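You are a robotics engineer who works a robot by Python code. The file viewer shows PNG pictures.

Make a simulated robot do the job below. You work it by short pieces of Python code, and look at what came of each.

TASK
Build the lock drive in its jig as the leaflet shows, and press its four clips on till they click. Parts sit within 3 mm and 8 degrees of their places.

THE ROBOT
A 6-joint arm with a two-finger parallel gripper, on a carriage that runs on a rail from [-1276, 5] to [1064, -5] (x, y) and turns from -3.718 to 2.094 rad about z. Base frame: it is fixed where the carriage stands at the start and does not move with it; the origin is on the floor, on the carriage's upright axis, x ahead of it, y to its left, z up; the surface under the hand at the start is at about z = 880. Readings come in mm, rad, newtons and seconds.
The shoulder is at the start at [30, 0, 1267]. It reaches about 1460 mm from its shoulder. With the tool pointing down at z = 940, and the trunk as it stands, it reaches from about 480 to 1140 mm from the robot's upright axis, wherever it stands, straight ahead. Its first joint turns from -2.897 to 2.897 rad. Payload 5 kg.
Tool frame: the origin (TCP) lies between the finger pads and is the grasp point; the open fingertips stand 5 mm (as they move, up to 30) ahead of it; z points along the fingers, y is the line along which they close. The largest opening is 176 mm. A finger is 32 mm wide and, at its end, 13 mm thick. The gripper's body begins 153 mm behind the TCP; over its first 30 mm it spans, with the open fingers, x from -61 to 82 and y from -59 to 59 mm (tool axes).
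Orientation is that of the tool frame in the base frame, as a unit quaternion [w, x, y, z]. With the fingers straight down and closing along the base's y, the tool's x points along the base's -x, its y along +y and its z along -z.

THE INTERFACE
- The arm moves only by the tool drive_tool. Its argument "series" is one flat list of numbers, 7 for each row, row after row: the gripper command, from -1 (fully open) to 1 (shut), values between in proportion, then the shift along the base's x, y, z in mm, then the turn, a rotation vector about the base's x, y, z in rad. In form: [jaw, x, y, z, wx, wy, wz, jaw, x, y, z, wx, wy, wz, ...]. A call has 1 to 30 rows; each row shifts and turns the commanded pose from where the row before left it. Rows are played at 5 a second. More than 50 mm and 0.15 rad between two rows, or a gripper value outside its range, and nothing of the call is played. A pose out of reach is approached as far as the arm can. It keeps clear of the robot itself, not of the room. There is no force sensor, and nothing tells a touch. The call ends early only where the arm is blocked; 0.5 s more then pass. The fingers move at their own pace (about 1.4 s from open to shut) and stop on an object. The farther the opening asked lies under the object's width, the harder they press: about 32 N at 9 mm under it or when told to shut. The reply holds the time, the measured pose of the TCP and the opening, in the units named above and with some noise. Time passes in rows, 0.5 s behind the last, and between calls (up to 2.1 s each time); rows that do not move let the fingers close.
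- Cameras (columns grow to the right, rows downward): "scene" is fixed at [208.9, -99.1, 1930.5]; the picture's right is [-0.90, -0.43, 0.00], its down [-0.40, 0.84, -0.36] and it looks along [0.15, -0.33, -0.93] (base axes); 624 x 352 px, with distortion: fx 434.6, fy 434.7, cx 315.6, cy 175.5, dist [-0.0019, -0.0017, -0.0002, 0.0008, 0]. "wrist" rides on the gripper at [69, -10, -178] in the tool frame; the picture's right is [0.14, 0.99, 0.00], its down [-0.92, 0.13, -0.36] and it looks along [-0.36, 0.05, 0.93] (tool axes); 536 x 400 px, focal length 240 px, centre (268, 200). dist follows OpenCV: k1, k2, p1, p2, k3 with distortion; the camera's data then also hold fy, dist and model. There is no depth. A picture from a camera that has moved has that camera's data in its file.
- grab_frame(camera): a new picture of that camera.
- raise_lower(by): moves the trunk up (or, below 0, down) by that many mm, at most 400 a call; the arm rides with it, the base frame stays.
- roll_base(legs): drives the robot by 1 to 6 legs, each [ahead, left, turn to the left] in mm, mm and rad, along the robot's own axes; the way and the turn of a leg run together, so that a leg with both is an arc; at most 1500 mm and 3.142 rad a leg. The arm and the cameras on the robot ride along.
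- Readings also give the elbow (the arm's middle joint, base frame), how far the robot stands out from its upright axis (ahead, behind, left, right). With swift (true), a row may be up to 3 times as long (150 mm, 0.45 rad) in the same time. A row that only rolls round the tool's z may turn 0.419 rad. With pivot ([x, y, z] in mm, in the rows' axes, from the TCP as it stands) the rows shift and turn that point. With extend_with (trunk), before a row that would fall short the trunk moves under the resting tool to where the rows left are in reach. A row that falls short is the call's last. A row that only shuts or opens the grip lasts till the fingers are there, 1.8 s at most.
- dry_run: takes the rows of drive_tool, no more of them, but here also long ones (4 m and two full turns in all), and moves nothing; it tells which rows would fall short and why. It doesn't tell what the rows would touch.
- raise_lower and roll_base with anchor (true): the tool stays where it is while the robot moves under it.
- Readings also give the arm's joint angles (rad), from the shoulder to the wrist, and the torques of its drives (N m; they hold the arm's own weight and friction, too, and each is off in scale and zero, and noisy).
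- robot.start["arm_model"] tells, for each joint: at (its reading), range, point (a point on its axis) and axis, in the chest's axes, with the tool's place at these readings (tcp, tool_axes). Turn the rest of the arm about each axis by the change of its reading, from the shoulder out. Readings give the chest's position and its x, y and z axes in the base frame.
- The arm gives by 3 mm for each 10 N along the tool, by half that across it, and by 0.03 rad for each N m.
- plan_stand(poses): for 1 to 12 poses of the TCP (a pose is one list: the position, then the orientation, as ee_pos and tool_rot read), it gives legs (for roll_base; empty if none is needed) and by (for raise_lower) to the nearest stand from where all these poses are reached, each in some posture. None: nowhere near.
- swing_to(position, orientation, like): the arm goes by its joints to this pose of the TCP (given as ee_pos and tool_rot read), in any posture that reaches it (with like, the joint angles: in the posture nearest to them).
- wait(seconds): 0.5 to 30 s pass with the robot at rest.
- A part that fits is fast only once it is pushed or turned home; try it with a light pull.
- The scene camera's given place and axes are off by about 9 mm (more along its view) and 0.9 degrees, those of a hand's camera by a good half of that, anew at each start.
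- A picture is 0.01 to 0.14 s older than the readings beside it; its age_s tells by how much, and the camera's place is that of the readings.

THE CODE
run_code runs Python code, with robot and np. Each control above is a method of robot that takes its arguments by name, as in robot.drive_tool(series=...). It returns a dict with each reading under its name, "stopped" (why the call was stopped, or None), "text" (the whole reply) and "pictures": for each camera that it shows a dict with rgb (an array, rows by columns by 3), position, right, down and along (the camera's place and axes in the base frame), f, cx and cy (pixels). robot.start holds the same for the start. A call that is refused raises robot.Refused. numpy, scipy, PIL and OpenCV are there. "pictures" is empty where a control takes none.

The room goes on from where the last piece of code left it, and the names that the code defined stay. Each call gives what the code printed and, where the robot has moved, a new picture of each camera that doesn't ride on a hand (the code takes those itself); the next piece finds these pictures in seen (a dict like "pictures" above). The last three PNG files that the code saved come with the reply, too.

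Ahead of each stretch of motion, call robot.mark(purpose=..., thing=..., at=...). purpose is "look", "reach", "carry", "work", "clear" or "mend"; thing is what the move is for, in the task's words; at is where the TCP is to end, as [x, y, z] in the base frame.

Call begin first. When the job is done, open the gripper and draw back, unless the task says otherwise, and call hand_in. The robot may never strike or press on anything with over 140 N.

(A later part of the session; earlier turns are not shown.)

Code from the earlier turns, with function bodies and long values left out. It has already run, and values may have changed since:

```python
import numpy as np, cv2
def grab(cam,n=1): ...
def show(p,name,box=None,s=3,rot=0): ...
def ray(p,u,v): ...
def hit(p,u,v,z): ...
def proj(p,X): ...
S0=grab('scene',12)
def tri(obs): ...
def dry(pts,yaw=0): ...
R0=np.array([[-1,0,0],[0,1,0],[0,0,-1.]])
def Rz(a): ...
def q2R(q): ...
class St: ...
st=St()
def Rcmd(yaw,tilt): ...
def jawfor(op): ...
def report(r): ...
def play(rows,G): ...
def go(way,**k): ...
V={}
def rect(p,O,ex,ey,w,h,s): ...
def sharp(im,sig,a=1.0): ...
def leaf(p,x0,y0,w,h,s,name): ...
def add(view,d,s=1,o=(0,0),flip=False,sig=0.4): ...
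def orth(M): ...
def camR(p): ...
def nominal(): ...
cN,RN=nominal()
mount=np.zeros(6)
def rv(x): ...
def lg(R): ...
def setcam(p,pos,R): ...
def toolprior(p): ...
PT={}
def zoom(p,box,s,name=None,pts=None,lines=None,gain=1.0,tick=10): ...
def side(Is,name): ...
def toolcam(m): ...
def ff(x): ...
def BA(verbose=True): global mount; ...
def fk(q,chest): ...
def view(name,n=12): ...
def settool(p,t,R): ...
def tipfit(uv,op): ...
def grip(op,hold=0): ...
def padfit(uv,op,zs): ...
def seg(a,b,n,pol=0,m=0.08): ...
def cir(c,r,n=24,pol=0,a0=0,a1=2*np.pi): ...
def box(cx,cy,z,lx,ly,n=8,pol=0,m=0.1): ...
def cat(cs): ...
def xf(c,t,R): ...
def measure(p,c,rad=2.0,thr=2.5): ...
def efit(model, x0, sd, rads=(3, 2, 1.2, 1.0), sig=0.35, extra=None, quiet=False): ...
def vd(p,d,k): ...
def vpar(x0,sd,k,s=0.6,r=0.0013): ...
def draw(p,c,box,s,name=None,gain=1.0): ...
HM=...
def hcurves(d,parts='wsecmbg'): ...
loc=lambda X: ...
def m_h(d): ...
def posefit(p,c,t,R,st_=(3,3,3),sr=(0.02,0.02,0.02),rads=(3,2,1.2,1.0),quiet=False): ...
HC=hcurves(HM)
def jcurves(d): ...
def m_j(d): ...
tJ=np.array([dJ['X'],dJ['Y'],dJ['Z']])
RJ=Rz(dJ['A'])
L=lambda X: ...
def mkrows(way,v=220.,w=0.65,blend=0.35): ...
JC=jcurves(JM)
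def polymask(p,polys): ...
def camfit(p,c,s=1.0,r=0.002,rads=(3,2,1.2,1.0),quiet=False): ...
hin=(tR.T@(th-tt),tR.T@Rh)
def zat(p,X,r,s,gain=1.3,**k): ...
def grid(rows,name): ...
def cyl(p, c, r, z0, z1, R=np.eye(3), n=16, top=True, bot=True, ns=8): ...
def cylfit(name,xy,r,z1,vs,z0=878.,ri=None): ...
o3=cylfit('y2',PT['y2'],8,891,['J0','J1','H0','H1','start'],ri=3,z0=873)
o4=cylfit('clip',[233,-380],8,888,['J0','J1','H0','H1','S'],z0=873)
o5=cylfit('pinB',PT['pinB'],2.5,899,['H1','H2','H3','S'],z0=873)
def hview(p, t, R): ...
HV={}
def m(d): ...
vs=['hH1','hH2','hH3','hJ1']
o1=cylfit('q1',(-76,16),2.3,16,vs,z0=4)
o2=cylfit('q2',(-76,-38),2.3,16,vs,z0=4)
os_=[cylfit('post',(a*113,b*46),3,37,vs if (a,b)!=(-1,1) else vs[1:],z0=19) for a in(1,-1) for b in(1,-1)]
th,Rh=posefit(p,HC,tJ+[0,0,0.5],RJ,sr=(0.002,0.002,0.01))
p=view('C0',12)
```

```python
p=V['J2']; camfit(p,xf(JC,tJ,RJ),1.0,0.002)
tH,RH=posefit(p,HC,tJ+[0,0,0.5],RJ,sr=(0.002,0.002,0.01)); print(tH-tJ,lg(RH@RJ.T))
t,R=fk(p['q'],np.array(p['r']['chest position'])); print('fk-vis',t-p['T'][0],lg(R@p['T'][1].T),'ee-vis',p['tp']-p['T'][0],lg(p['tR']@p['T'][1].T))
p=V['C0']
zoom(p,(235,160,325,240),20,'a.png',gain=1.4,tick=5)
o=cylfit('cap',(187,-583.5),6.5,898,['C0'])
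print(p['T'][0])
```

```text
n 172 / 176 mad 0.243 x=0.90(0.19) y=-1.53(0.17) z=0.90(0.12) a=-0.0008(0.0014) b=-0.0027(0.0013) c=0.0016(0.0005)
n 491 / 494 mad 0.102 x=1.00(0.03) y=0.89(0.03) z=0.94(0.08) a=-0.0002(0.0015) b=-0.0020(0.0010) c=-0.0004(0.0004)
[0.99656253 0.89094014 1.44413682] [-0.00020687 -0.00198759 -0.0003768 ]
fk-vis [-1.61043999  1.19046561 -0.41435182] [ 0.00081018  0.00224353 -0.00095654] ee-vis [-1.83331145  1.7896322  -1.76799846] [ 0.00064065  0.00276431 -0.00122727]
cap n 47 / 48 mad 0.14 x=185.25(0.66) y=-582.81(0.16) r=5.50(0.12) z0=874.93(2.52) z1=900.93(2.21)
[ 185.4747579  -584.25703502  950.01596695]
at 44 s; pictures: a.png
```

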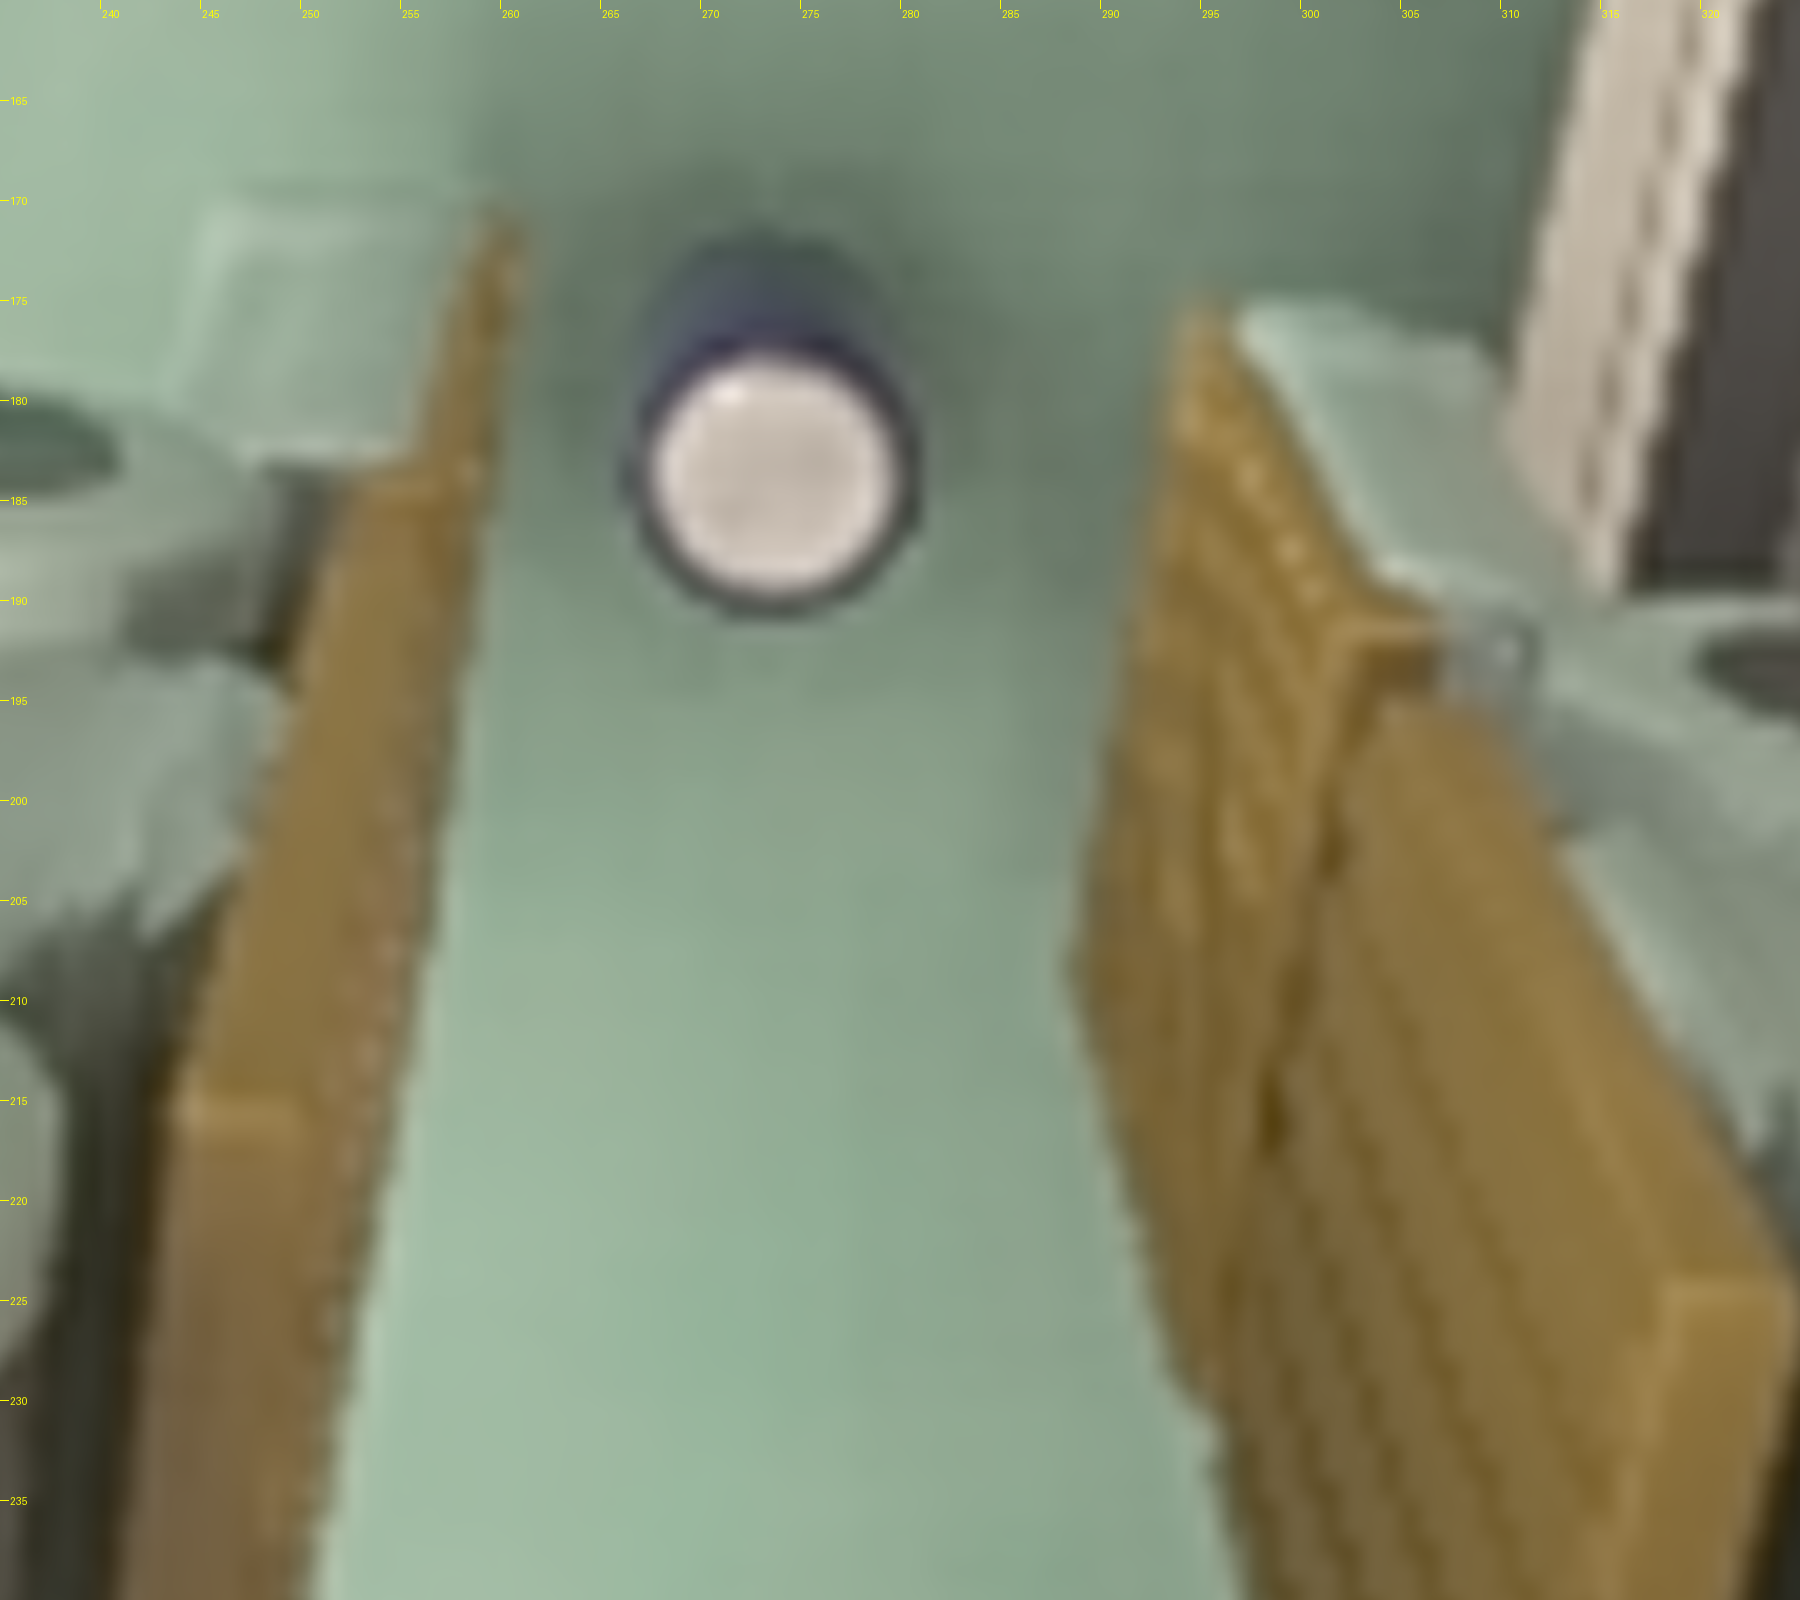

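```python
G0=np.array([0.6,-0.45])   # finger centre in the tool frame
TIP=29.7
LOG=[]
def tipw(p,z=TIP): t,R=p['T']; return t+R@np.r_[G0,z]
def disc(p,X,r,pol=1,rads=(3,2,1.2),quiet=False):
    d=efit(lambda d:[(p,cir([d['x'],d['y'],X[2]],d['r'],24,pol))],dict(x=X[0],y=X[1],r=r),dict(x=3,y=3,r=0.5),rads=rads,quiet=quiet); return np.array([d['x'],d['y'],X[2]])
p=V['C0']; X=disc(p,[186,-583,898.3],5.5); dl=X-[0,0,6.2]-tipw(p); print(X,dl)
a=st.p+[dl[0],dl[1],-8]
r=go([(a,None,None),(st.p+dl+[0,0,0.3],None,None)],v=60)
p=view('C1',10); X1=disc(p,X,5.5); print('cap-tip',X1-tipw(p))
zoom(p,(235,160,325,240),14,'a.png',gain=1.4,tick=5)
```

```text
n 24 / 24 mad 0.038 x=184.41(0.10) y=-582.95(0.10) r=5.55(0.07)
[ 184.40739117 -582.94775643  898.3       ] [ -1.76341719   0.74223884 -28.22006691]
t 46.0 pos [183.8, -582.6, 921.7] err [-1.4  0.2  1.6] rot err [ 0.004 -0.002  0.004] open 28.3 stopped None
C1 mean err [-0.9 -0.3  1.3] [ 0.0036 -0.0023  0.0048] torq [1.09, -114.86, -0.03, -26.08, 0.74, 0.42, 0.74]
n 24 / 24 mad 0.033 x=185.11(0.09) y=-582.60(0.09) r=5.59(0.06)
cap-tip [ 0.10789825 -0.12064239  6.6075395 ]
at 46 s; pictures: scene, a.png
```

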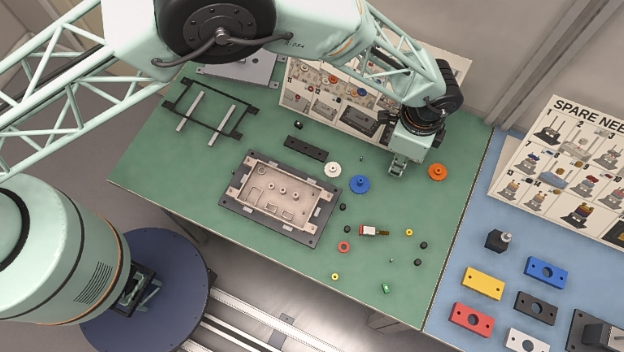

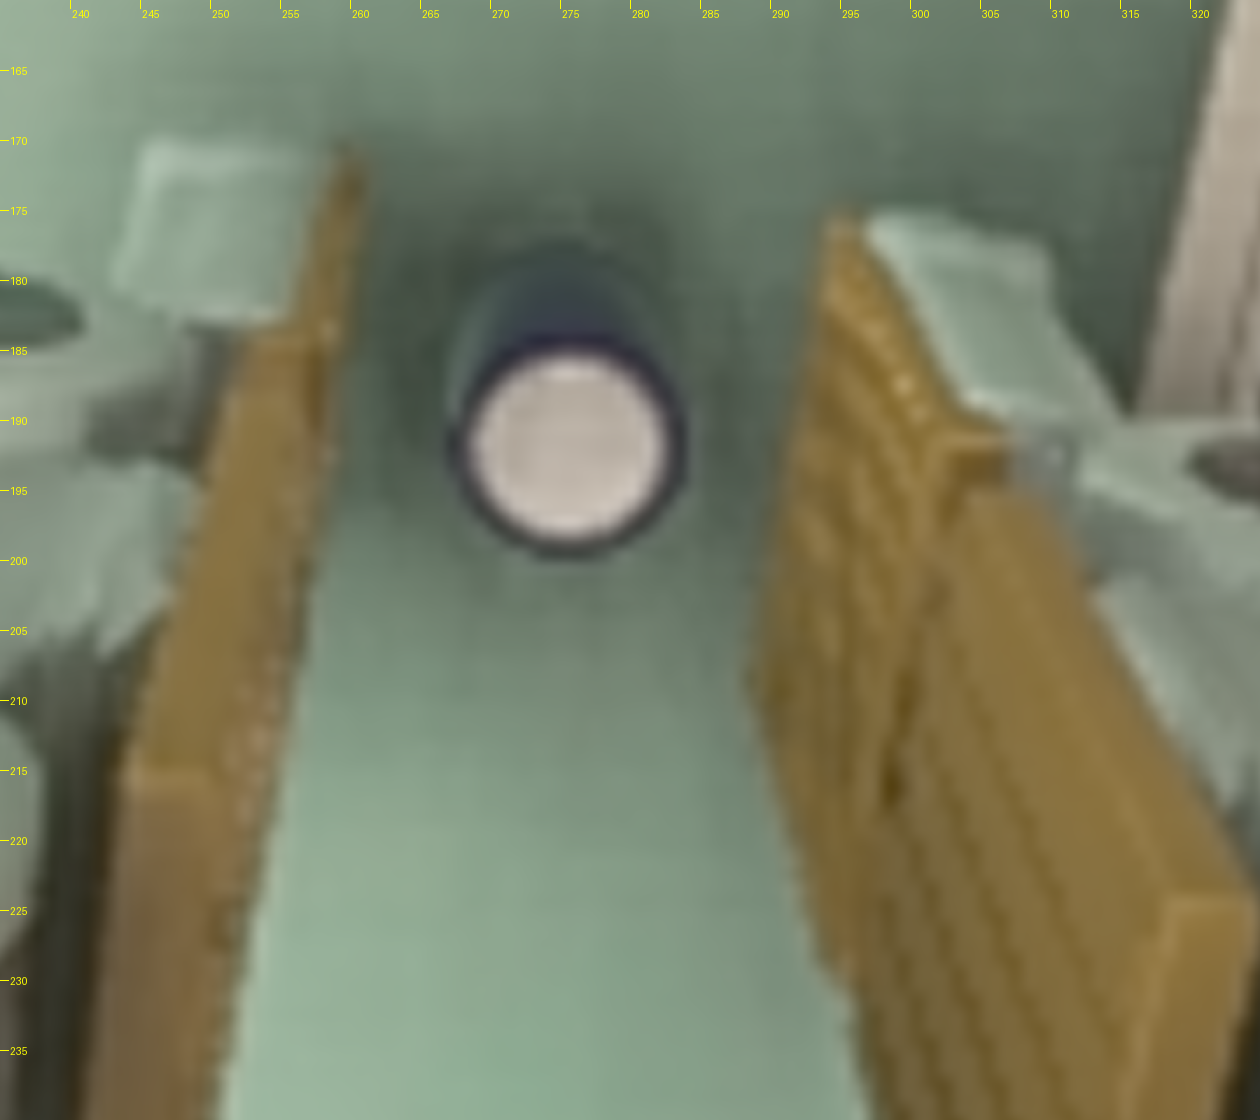

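```python
def H(x,y,z): return tH+RH@np.array([x,y,z],float)
tH=np.array([423.9,-381.3,889.9]); RH=Rz(-0.0025)
r=grip(3)
p=view('C2',10)
robot.mark(purpose='carry',thing='capacitor',at=[495.5,-421.5,939])
T=H(72,-40,0)
r=go([(st.p+[0,0,20],None,None,dict(v=110)),((215,-565,988),None,None),((T[0]-10,T[1]-5,988),None,None),((T[0],T[1],975),None,None),((T[0],T[1],955),None,None,dict(v=110))])
p=view('C3',12); zoom(p,(160,80,400,340),6,'a.png',tick=10)
side([zoom(V[k],(250,165,305,215),16,gain=1.4,tick=5) for k in('C2','C3')],'b.png')
```

```text
t 46.7 pos [183.8, -582.5, 921.8] err [-1.4  0.3  1.7] rot err [ 0.004 -0.002  0.004] open 14.1 stopped None
C2 mean err [-0.9 -0.2  1.4] [ 0.0036 -0.0022  0.0048] torq [1.41, -113.61, 0.26, -25.11, 0.94, 0.7, 0.77]
t 49.8 pos [494.0, -420.7, 955.7] err [-1.8  0.8  0.7] rot err [ 0.004 -0.002  0.004] open 13.6 stopped None
C3 mean err [-1.5  1.1  0.5] [ 0.0033 -0.0028  0.0047] torq [1.7, -78.5, 1.4, -10.78, 0.86, 0.92, 0.63]
at 50 s; pictures: scene, a.png, b.png
```

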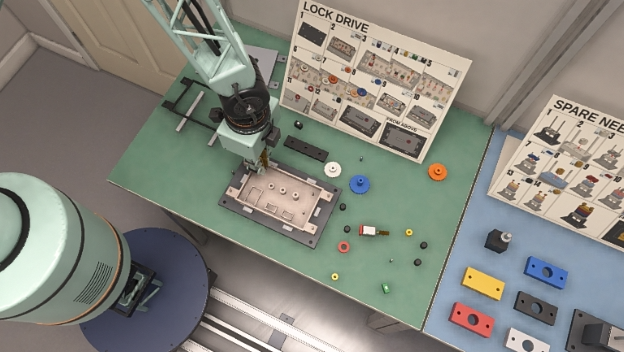

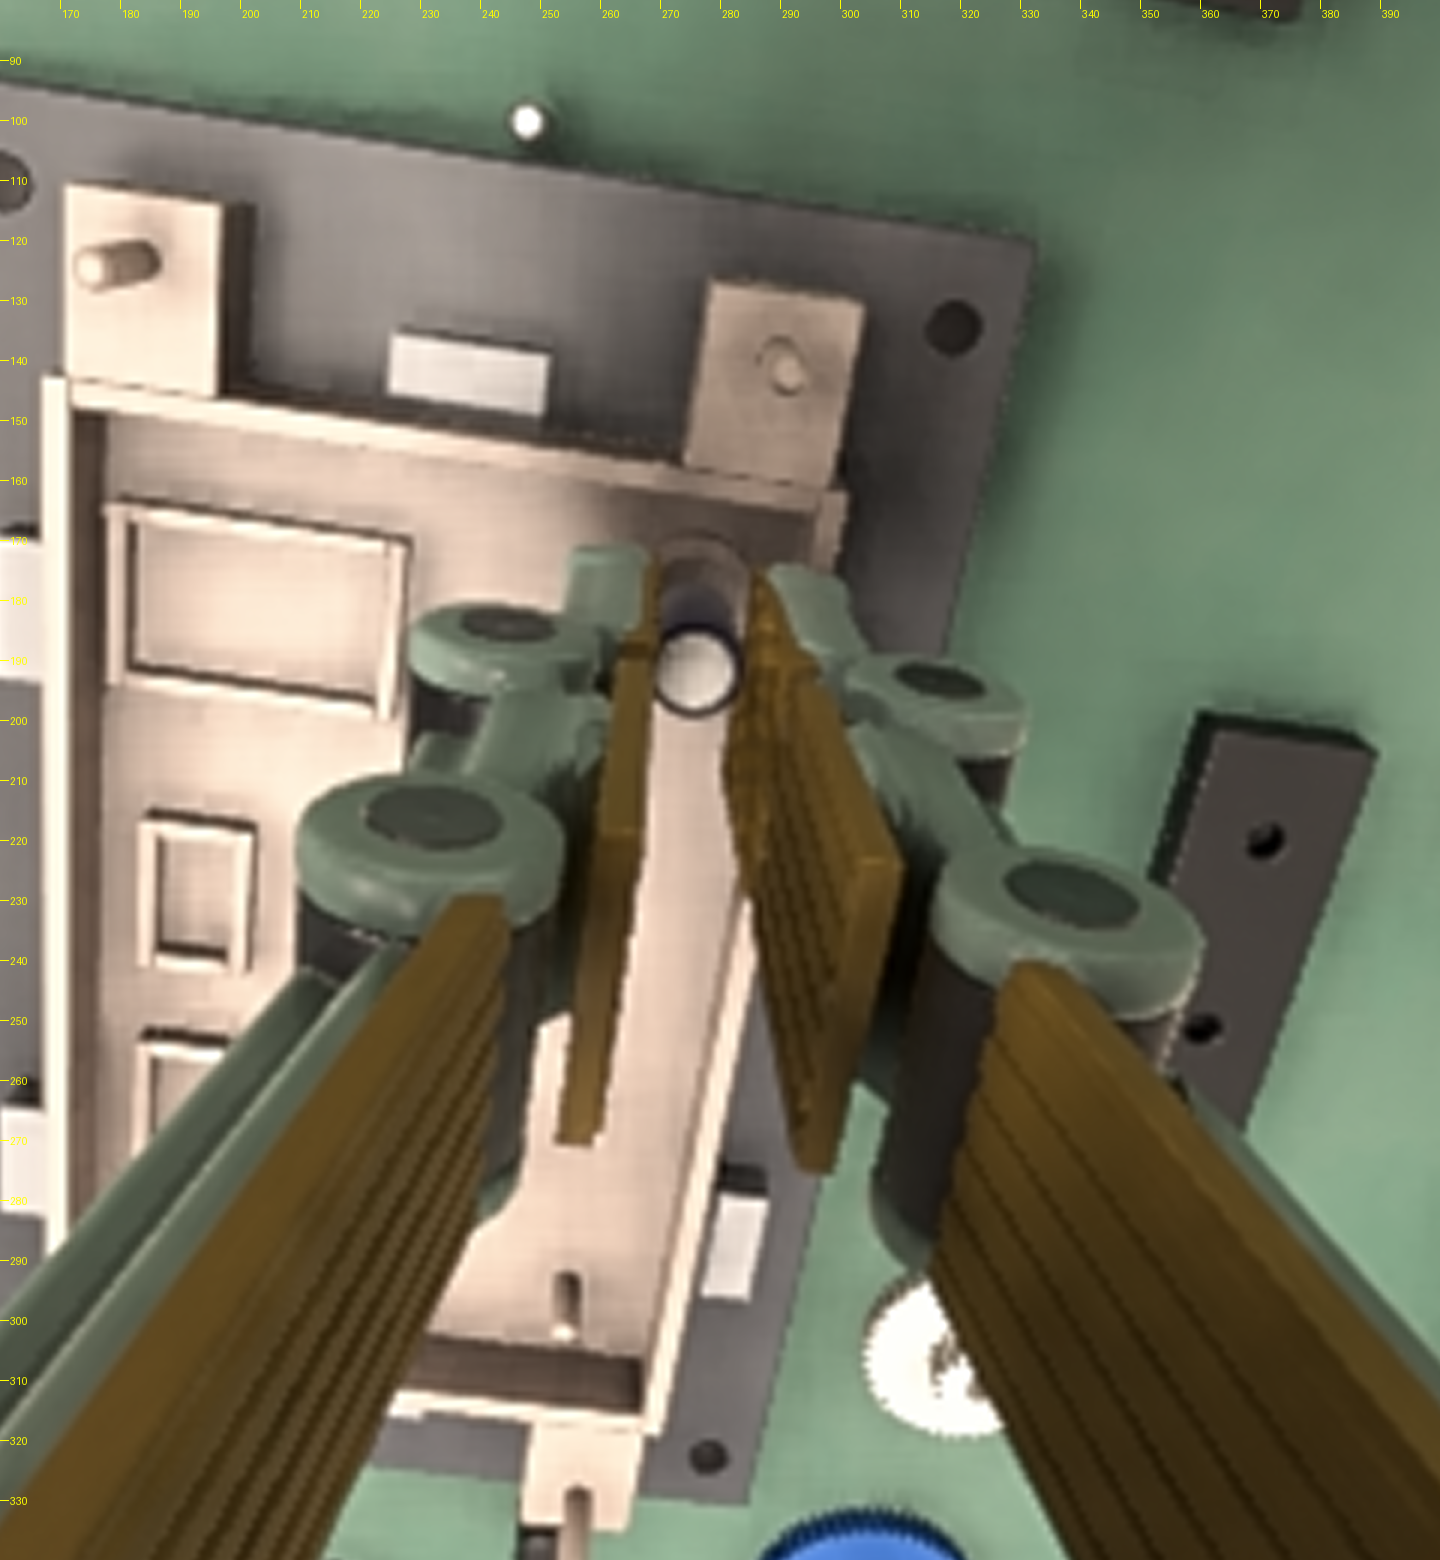

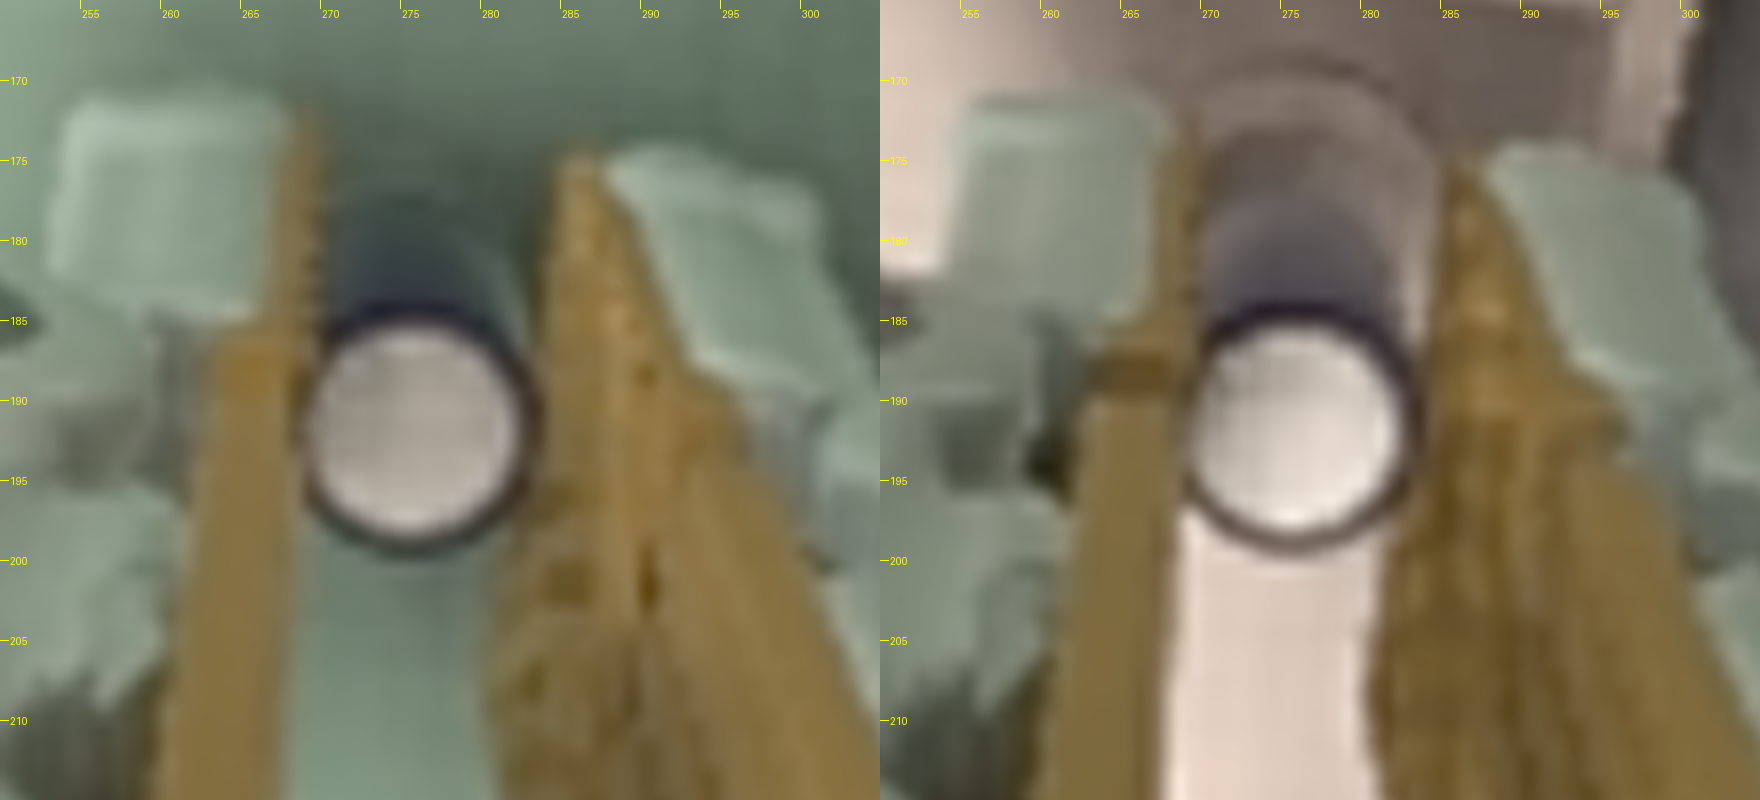

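```python
tc=toolcam(mount)
def hitx(p,u,v,x): d=ray(p,u,v); o=p['position']; return o+d*(x-o[0])/d[0]
for uv in[(244.5,184),(317,193.5),(232,216),(339,229)]: print(hitx(tc,*uv,20).round(1))
def tipz(op): return 30-(125-np.sqrt(125**2-(op/2-13)**2))
def fmask(p,extra=None):
    op=p['open']; z=tipz(op); h=op/2; m=np.zeros((400,536),np.uint8); tc=toolcam(mount)
    def blk(y0,y1,z0,z1,w): return [(x+.7,y,zz) for x in(-w,w) for y in(y0,y1) for zz in(z0,z1)]
    def kn(y,zz,r,w): return [(x+.7,y+r*np.cos(a),zz+r*np.sin(a)) for x in(-w,w) for a in np.arange(12)*np.pi/6]
    parts=[blk(h-.5,h+15,z-45,z+1,16.5),kn(h+18,z-43,12,21),blk(h-.5,h+8,z-88,z-40,16.5)+kn(h+18,z-43,9,17)+kn(h+22,z-88,10,17),kn(h+22,z-88,13,22),kn(h+22,z-92,14,19)+kn(35+0.35*h,-135,22,19)]
    for s in(1,-1):
        for P in parts:
            P=np.array(P)*[1,s,1]+[0,-.45,0]; uv=np.clip(proj(tc,P)-.5,-3000,3000); cv2.fillConvexPoly(m,cv2.convexHull(np.round(uv).astype(np.int32)),1)
    if extra is not None:
        for P in extra: cv2.fillConvexPoly(m,cv2.convexHull(np.round(proj(p,P)-.5).astype(np.int32)),1)
    p['mask']=cv2.dilate(m,np.ones((5,5),np.uint8))>0
def mview(p):
    q=dict(p); q['rgb']=np.where(p['mask'][...,None],p['rgb']*0.6+np.array([0,0,90]),p['rgb']); return q
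p=V['C3']; fmask(p); fmask(V['J2'])
camfit(p,xf(HC,tH,RH),1.5,0.0013)
draw(mview(p),xf(HC,tH,RH),(100,80,440,400),5,'a.png'); zoom(mview(V['J2']),(0,0,536,400),2,'b.png')
q=V['C2']; Xt=disc(q,[185,-582.6,898.3],5.5); capin=q['T'][1].T@(Xt-q['T'][0]); print(capin)
def tview(p):
    measure(p,seg([0,0,0],[1,0,0],2)); q=dict(p); q.pop('mask',None); setcam(q,R0@(cN+mount[:3]),R0@rv(mount[3:])@RN); return q   # tool frame turned z-up
capin=R0@disc(tview(p),R0@capin,5.5); print(capin)
t,R=p['T']; bot=t+R@(capin+[0,0,20.3]); print('cap bottom in housing',RH.T@(bot-tH),'tool',t,t-st.p)
```

```text
[ 20.  -24.2 -25.5]
[ 20.   21.7 -25.3]
[ 20.  -25.4 -72.5]
[ 20.   22.7 -72.1]
n 166 / 494 mad 0.146 x=-0.18(0.07) y=-1.10(0.09) z=-0.51(0.19) a=0.0000(0.0012) b=-0.0003(0.0010) c=0.0010(0.0006)
n 24 / 24 mad 0.109 x=185.15(0.09) y=-582.63(0.10) r=5.49(0.07)
[ 0.72556629 -0.23145647 23.19846217]
n 24 / 24 mad 0.079 x=-0.77(0.09) y=-0.16(0.10) r=5.43(0.07)
[ 0.77034555 -0.16459927 23.19846217]
cap bottom in housing [ 71.20740801 -39.69599038  21.5506716 ] tool [ 494.10193173 -421.48886152  954.94569045] [-1.69784337 -0.00898671 -0.05430955]
at 50 s; pictures: a.png, b.png
```

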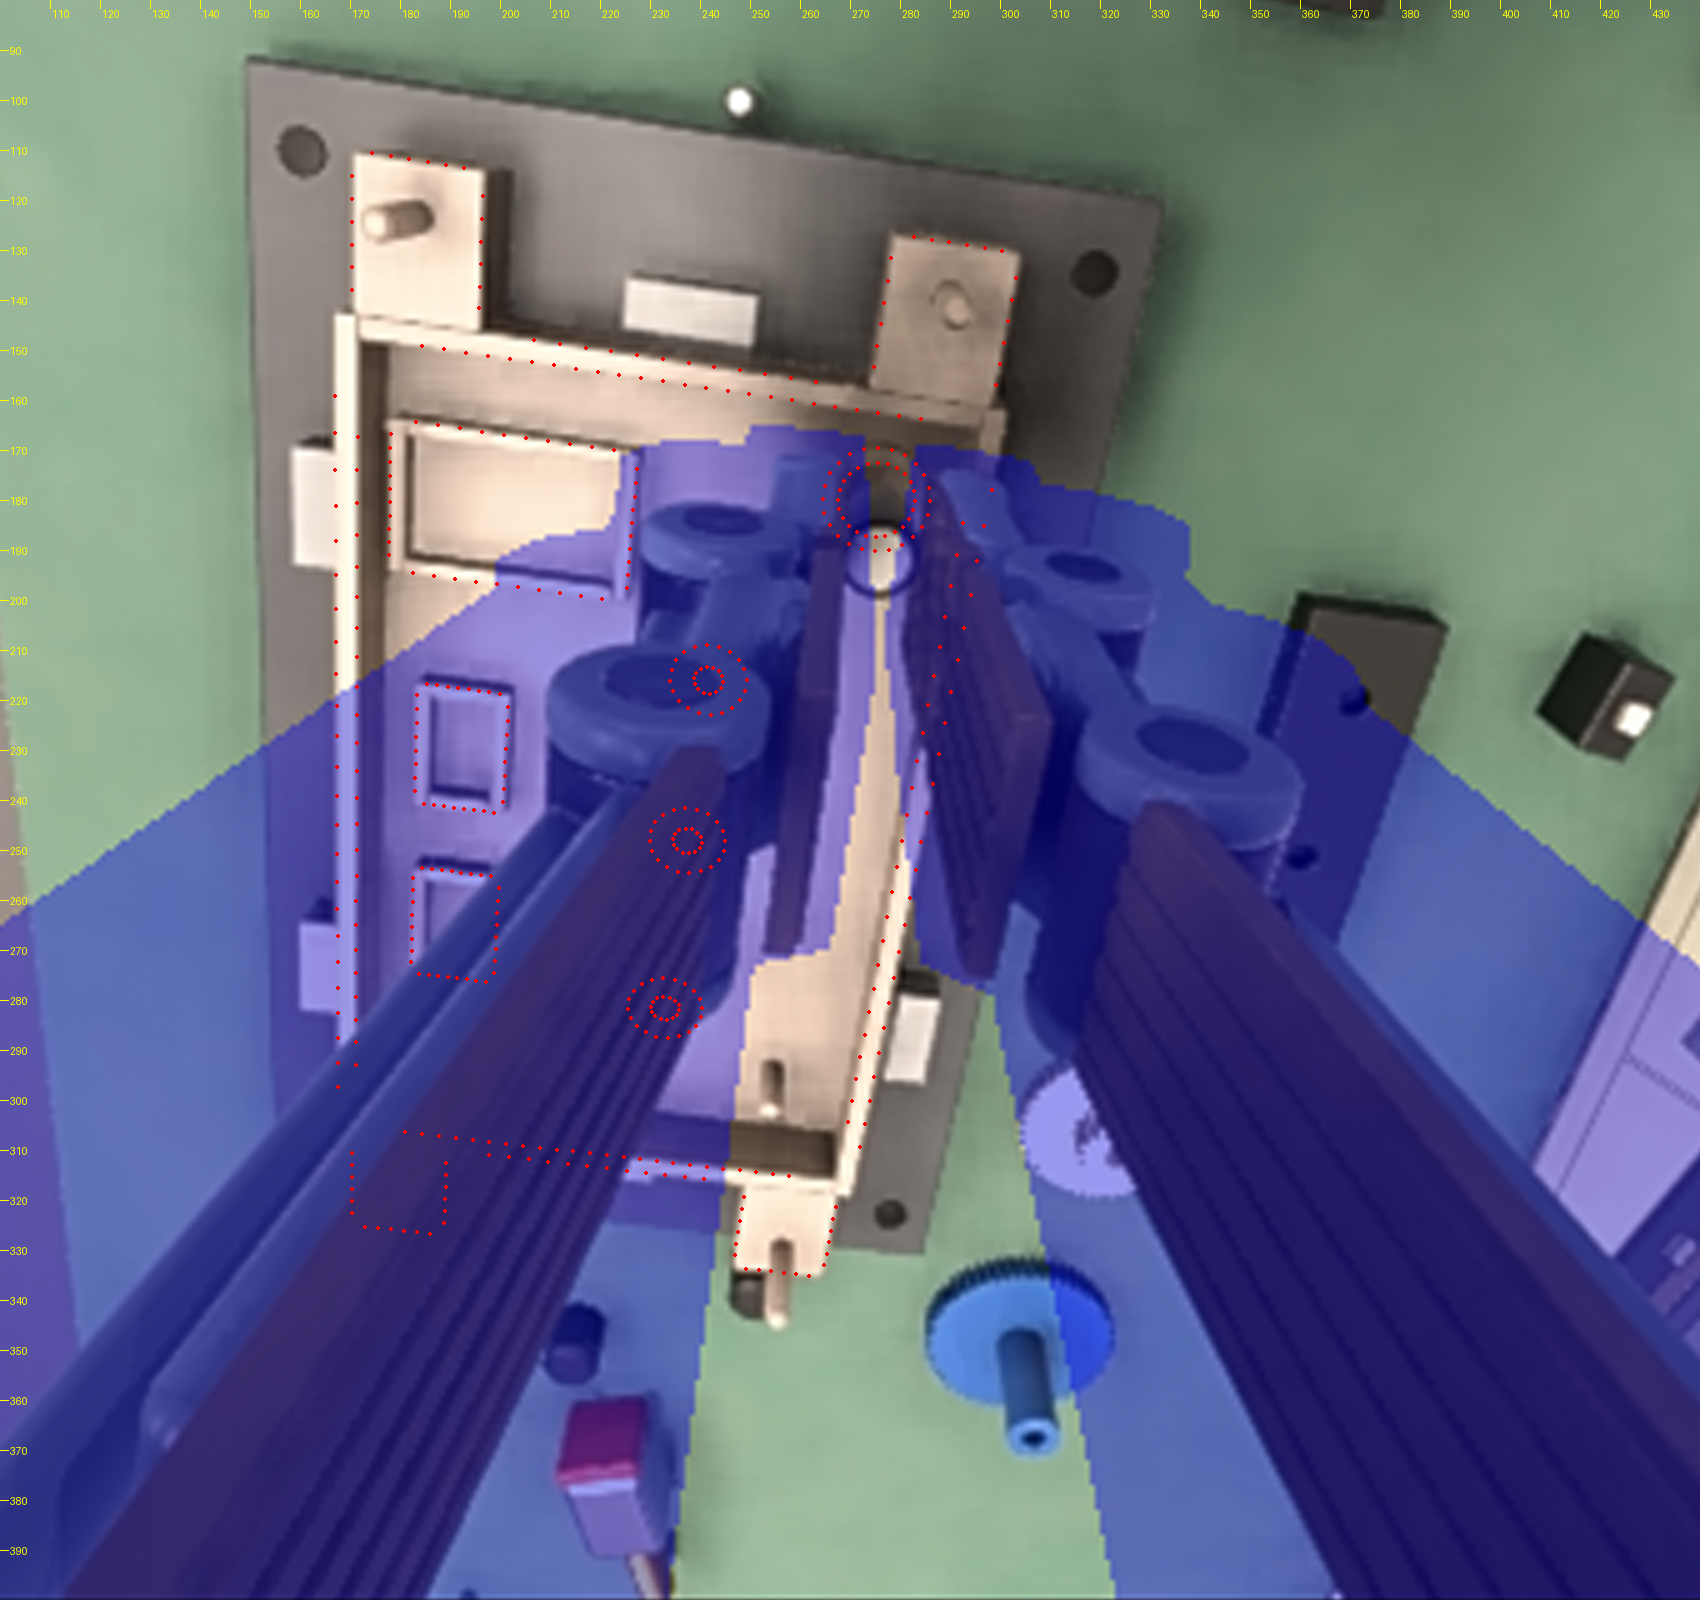

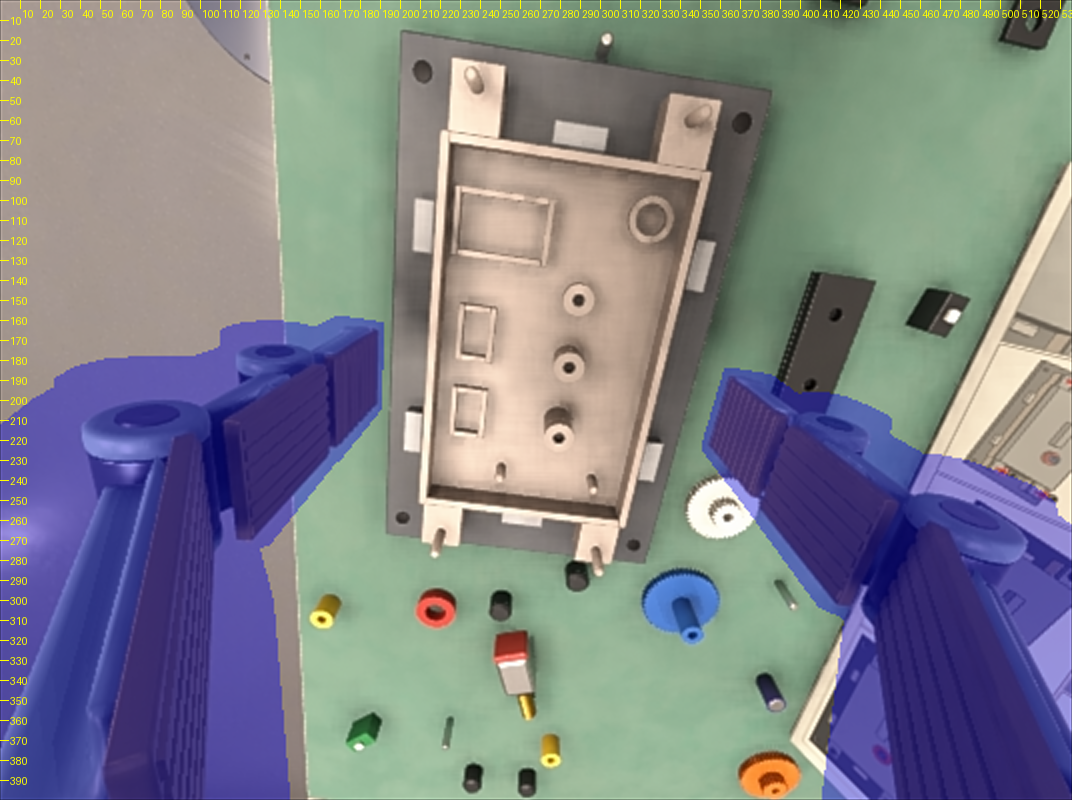

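```python
def fmask(p,extra=None):
    op=p['open']; z=tipz(op); h=op/2; m=np.zeros((400,536),np.uint8); tc=toolcam(mount)
    def blk(y0,y1,z0,z1,w): return [(x+.7,y,zz) for x in(-w,w) for y in(y0,y1) for zz in(z0,z1)]
    def kn(y,zz,r,w): return [(x+.7,y+r*np.cos(a),zz+r*np.sin(a)) for x in(-w,w) for a in np.arange(12)*np.pi/6]
    parts=[blk(h,h+14,z-43,z,16),kn(h+17.5,z-46,11,17),blk(h,h+6,z-88,z-40,16)+kn(h+17.5,z-46,7,15)+kn(h+18.5,z-96,8,15),kn(h+18.5,z-96,11,17.5),kn(h+16,z-99,10,16)+kn(20+0.5*h,-125,12,16)]
    for s in(1,-1):
        for P in parts:
            P=np.array(P)*[1,s,1]+[0,-.45,0]; uv=np.clip(proj(tc,P)-.5,-3000,3000); cv2.fillConvexPoly(m,cv2.convexHull(np.round(uv).astype(np.int32)),1)
    if extra is not None:
        for P in extra: cv2.fillConvexPoly(m,cv2.convexHull(np.round(proj(p,P)-.5).astype(np.int32)),1)
    p['mask']=cv2.dilate(m,np.ones((5,5),np.uint8))>0
def cylpts(c,r,z0,z1): a=np.arange(12)*np.pi/6; return np.array([[c[0]+r*np.cos(t),c[1]+r*np.sin(t),z] for t in a for z in(z0,z1)])
def hloc(X): return RH.T@(X-tH)
OCC=[]
def locH(p,held=None,parts=None,quiet=False):
    t,R=p['T']; ex=list(OCC)+([held@R.T+t] if held is not None else [])
    fmask(p,ex); camfit(p,xf(HC if parts is None else hcurves(HM,parts),tH,RH),1.5,0.0013,quiet=quiet)
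    t,R=p['T']; LOG.append((p['cmd'],t,R,p['q'])); print('  tool-cmd',(t-p['cmd'][0]).round(2),lg(R@Rcmd(*p['cmd'][1:]).T).round(4),'tip in housing',hloc(tipw(p)).round(2)); return t,R
held=cylpts(capin,7.5,capin[2],capin[2]+20)
t,R=locH(V['C3'],held); b=hloc(t+R@(capin+[0,0,20.3])); print(b)
dl=RH@(np.array([72,-40,11.5])-b)
r=go([(st.p+dl,None,None)],v=40)
p=view('C4',12); t,R=locH(p,held); b=hloc(t+R@(capin+[0,0,20.3])); print('bottom',b.round(2))
draw(mview(p),xf(HC,tH,RH),(100,80,440,400),5,'a.png')
```

```text
n 226 / 494 mad 0.131 x=-0.05(0.07) y=-0.01(0.09) z=-0.05(0.18) a=0.0000(0.0012) b=-0.0004(0.0010) c=0.0001(0.0005)
  tool-cmd [-1.75 -0.02 -0.11] [ 0.0034 -0.0035  0.0058] tip in housing [ 70.95 -39.47  35.3 ]
[ 71.17288251 -39.70344727  21.49920376]
t 50.7 pos [495.3, -421.9, 945.9] err [-1.3 -0.1  0.9] rot err [ 0.004 -0.002  0.004] open 13.6 stopped None
C4 mean err [-1.1  0.7  0.8] [ 0.004  -0.0032  0.0039] torq [1.38, -80.96, -0.56, -9.48, 0.99, 0.37, 0.83]
n 212 / 494 mad 0.161 x=-0.06(0.07) y=-0.50(0.08) z=-0.31(0.17) a=-0.0001(0.0012) b=-0.0000(0.0010) c=0.0011(0.0005)
  tool-cmd [-1.14  0.21  0.51] [ 0.0038 -0.0032  0.005 ] tip in housing [ 72.38 -39.52  25.91]
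bottom [ 72.6  -39.76  12.11]
at 51 s; pictures: scene, a.png
```

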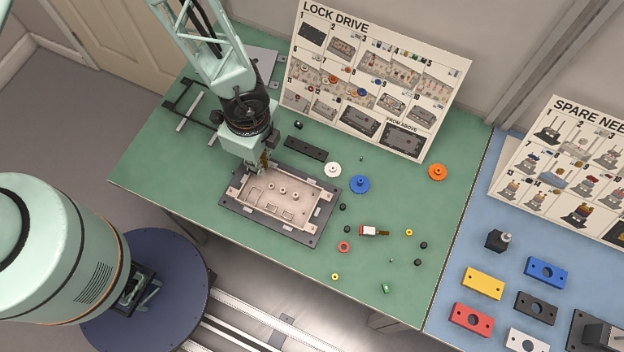

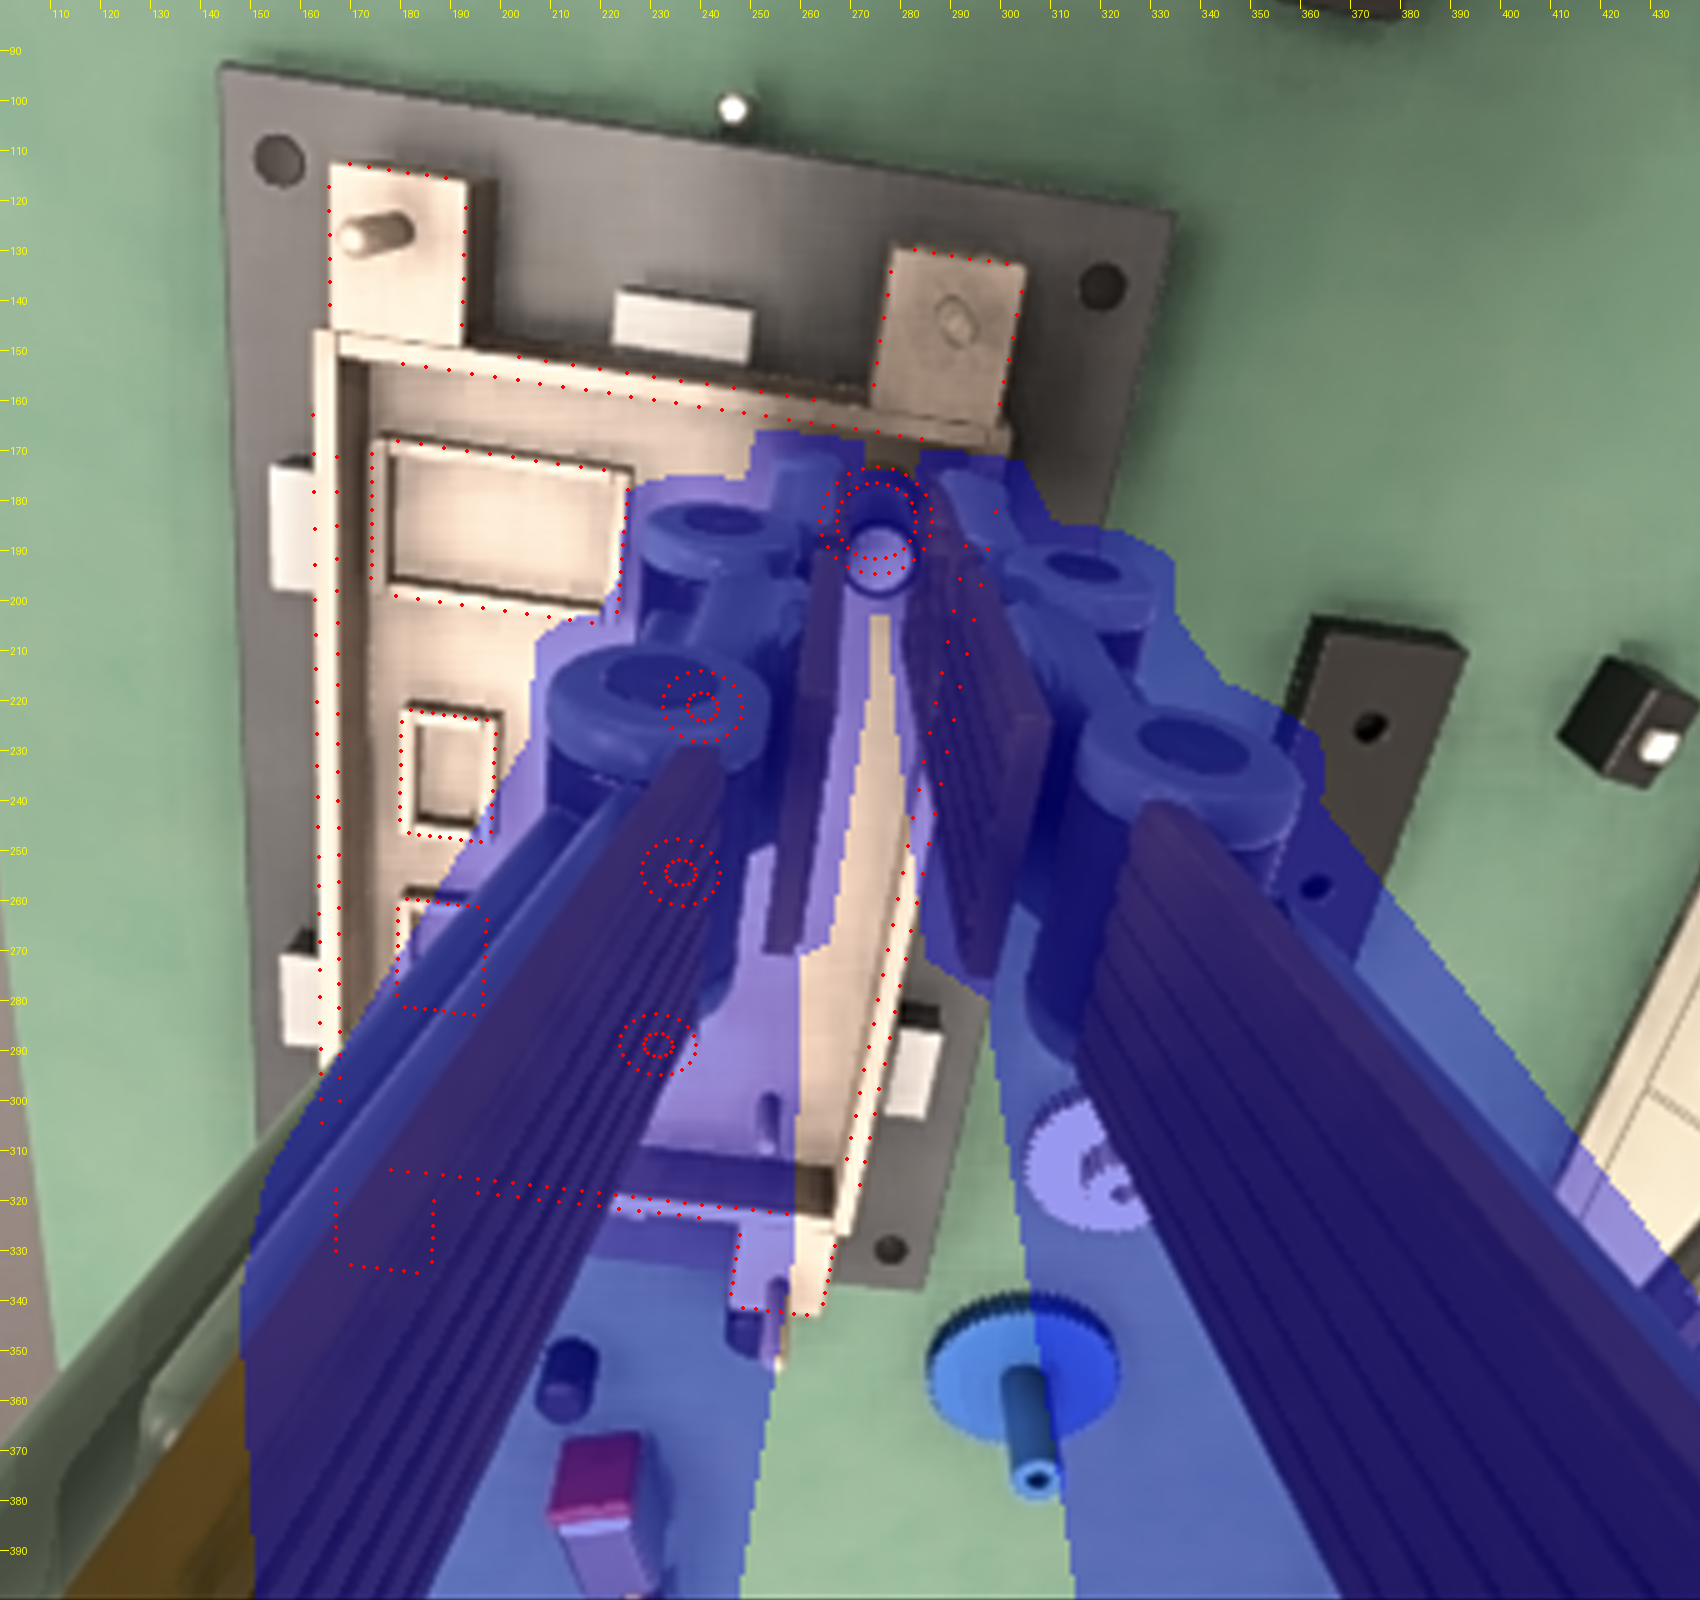

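```python
dl=RH@(np.array([72,-40,6.4])-b)
r=go([(st.p+[dl[0],dl[1],-1.5],None,None,dict(v=8)),(st.p+dl,None,None)],v=15,blend=0.2)
p=view('C5',12); t,R=locH(p,held); ci=R0@disc(tview(p),R0@capin,5.5); b=hloc(t+R@(ci+[0,0,20.3])); print('bottom',b.round(2),ci-capin)
side([zoom(V[k],(250,160,305,210),16,gain=1.6,tick=5) for k in('C4','C5')],'b.png')
```

```text
t 51.9 pos [493.3, -422.0, 939.5] err [-2.7  0.   0.2] rot err [ 0.004 -0.002  0.004] open 13.6 stopped None
C5 mean err [-1.8  0.2  1. ] [ 0.0029 -0.0021  0.0048] torq [1.63, -80.54, 2.04, -9.84, 1.08, 0.59, 0.61]
n 220 / 494 mad 0.13 x=0.16(0.06) y=-0.41(0.07) z=-0.97(0.16) a=-0.0002(0.0012) b=-0.0012(0.0010) c=0.0004(0.0005)
  tool-cmd [-1.66 -0.26  0.  ] [ 0.0027 -0.0033  0.0052] tip in housing [ 71.26 -40.27  19.69]
n 24 / 24 mad 0.097 x=-0.73(0.10) y=-0.13(0.10) r=5.43(0.07)
bottom [ 71.44 -40.54   5.89] [-0.04157333  0.02971181  0.        ]
at 52 s; pictures: scene, b.png
```

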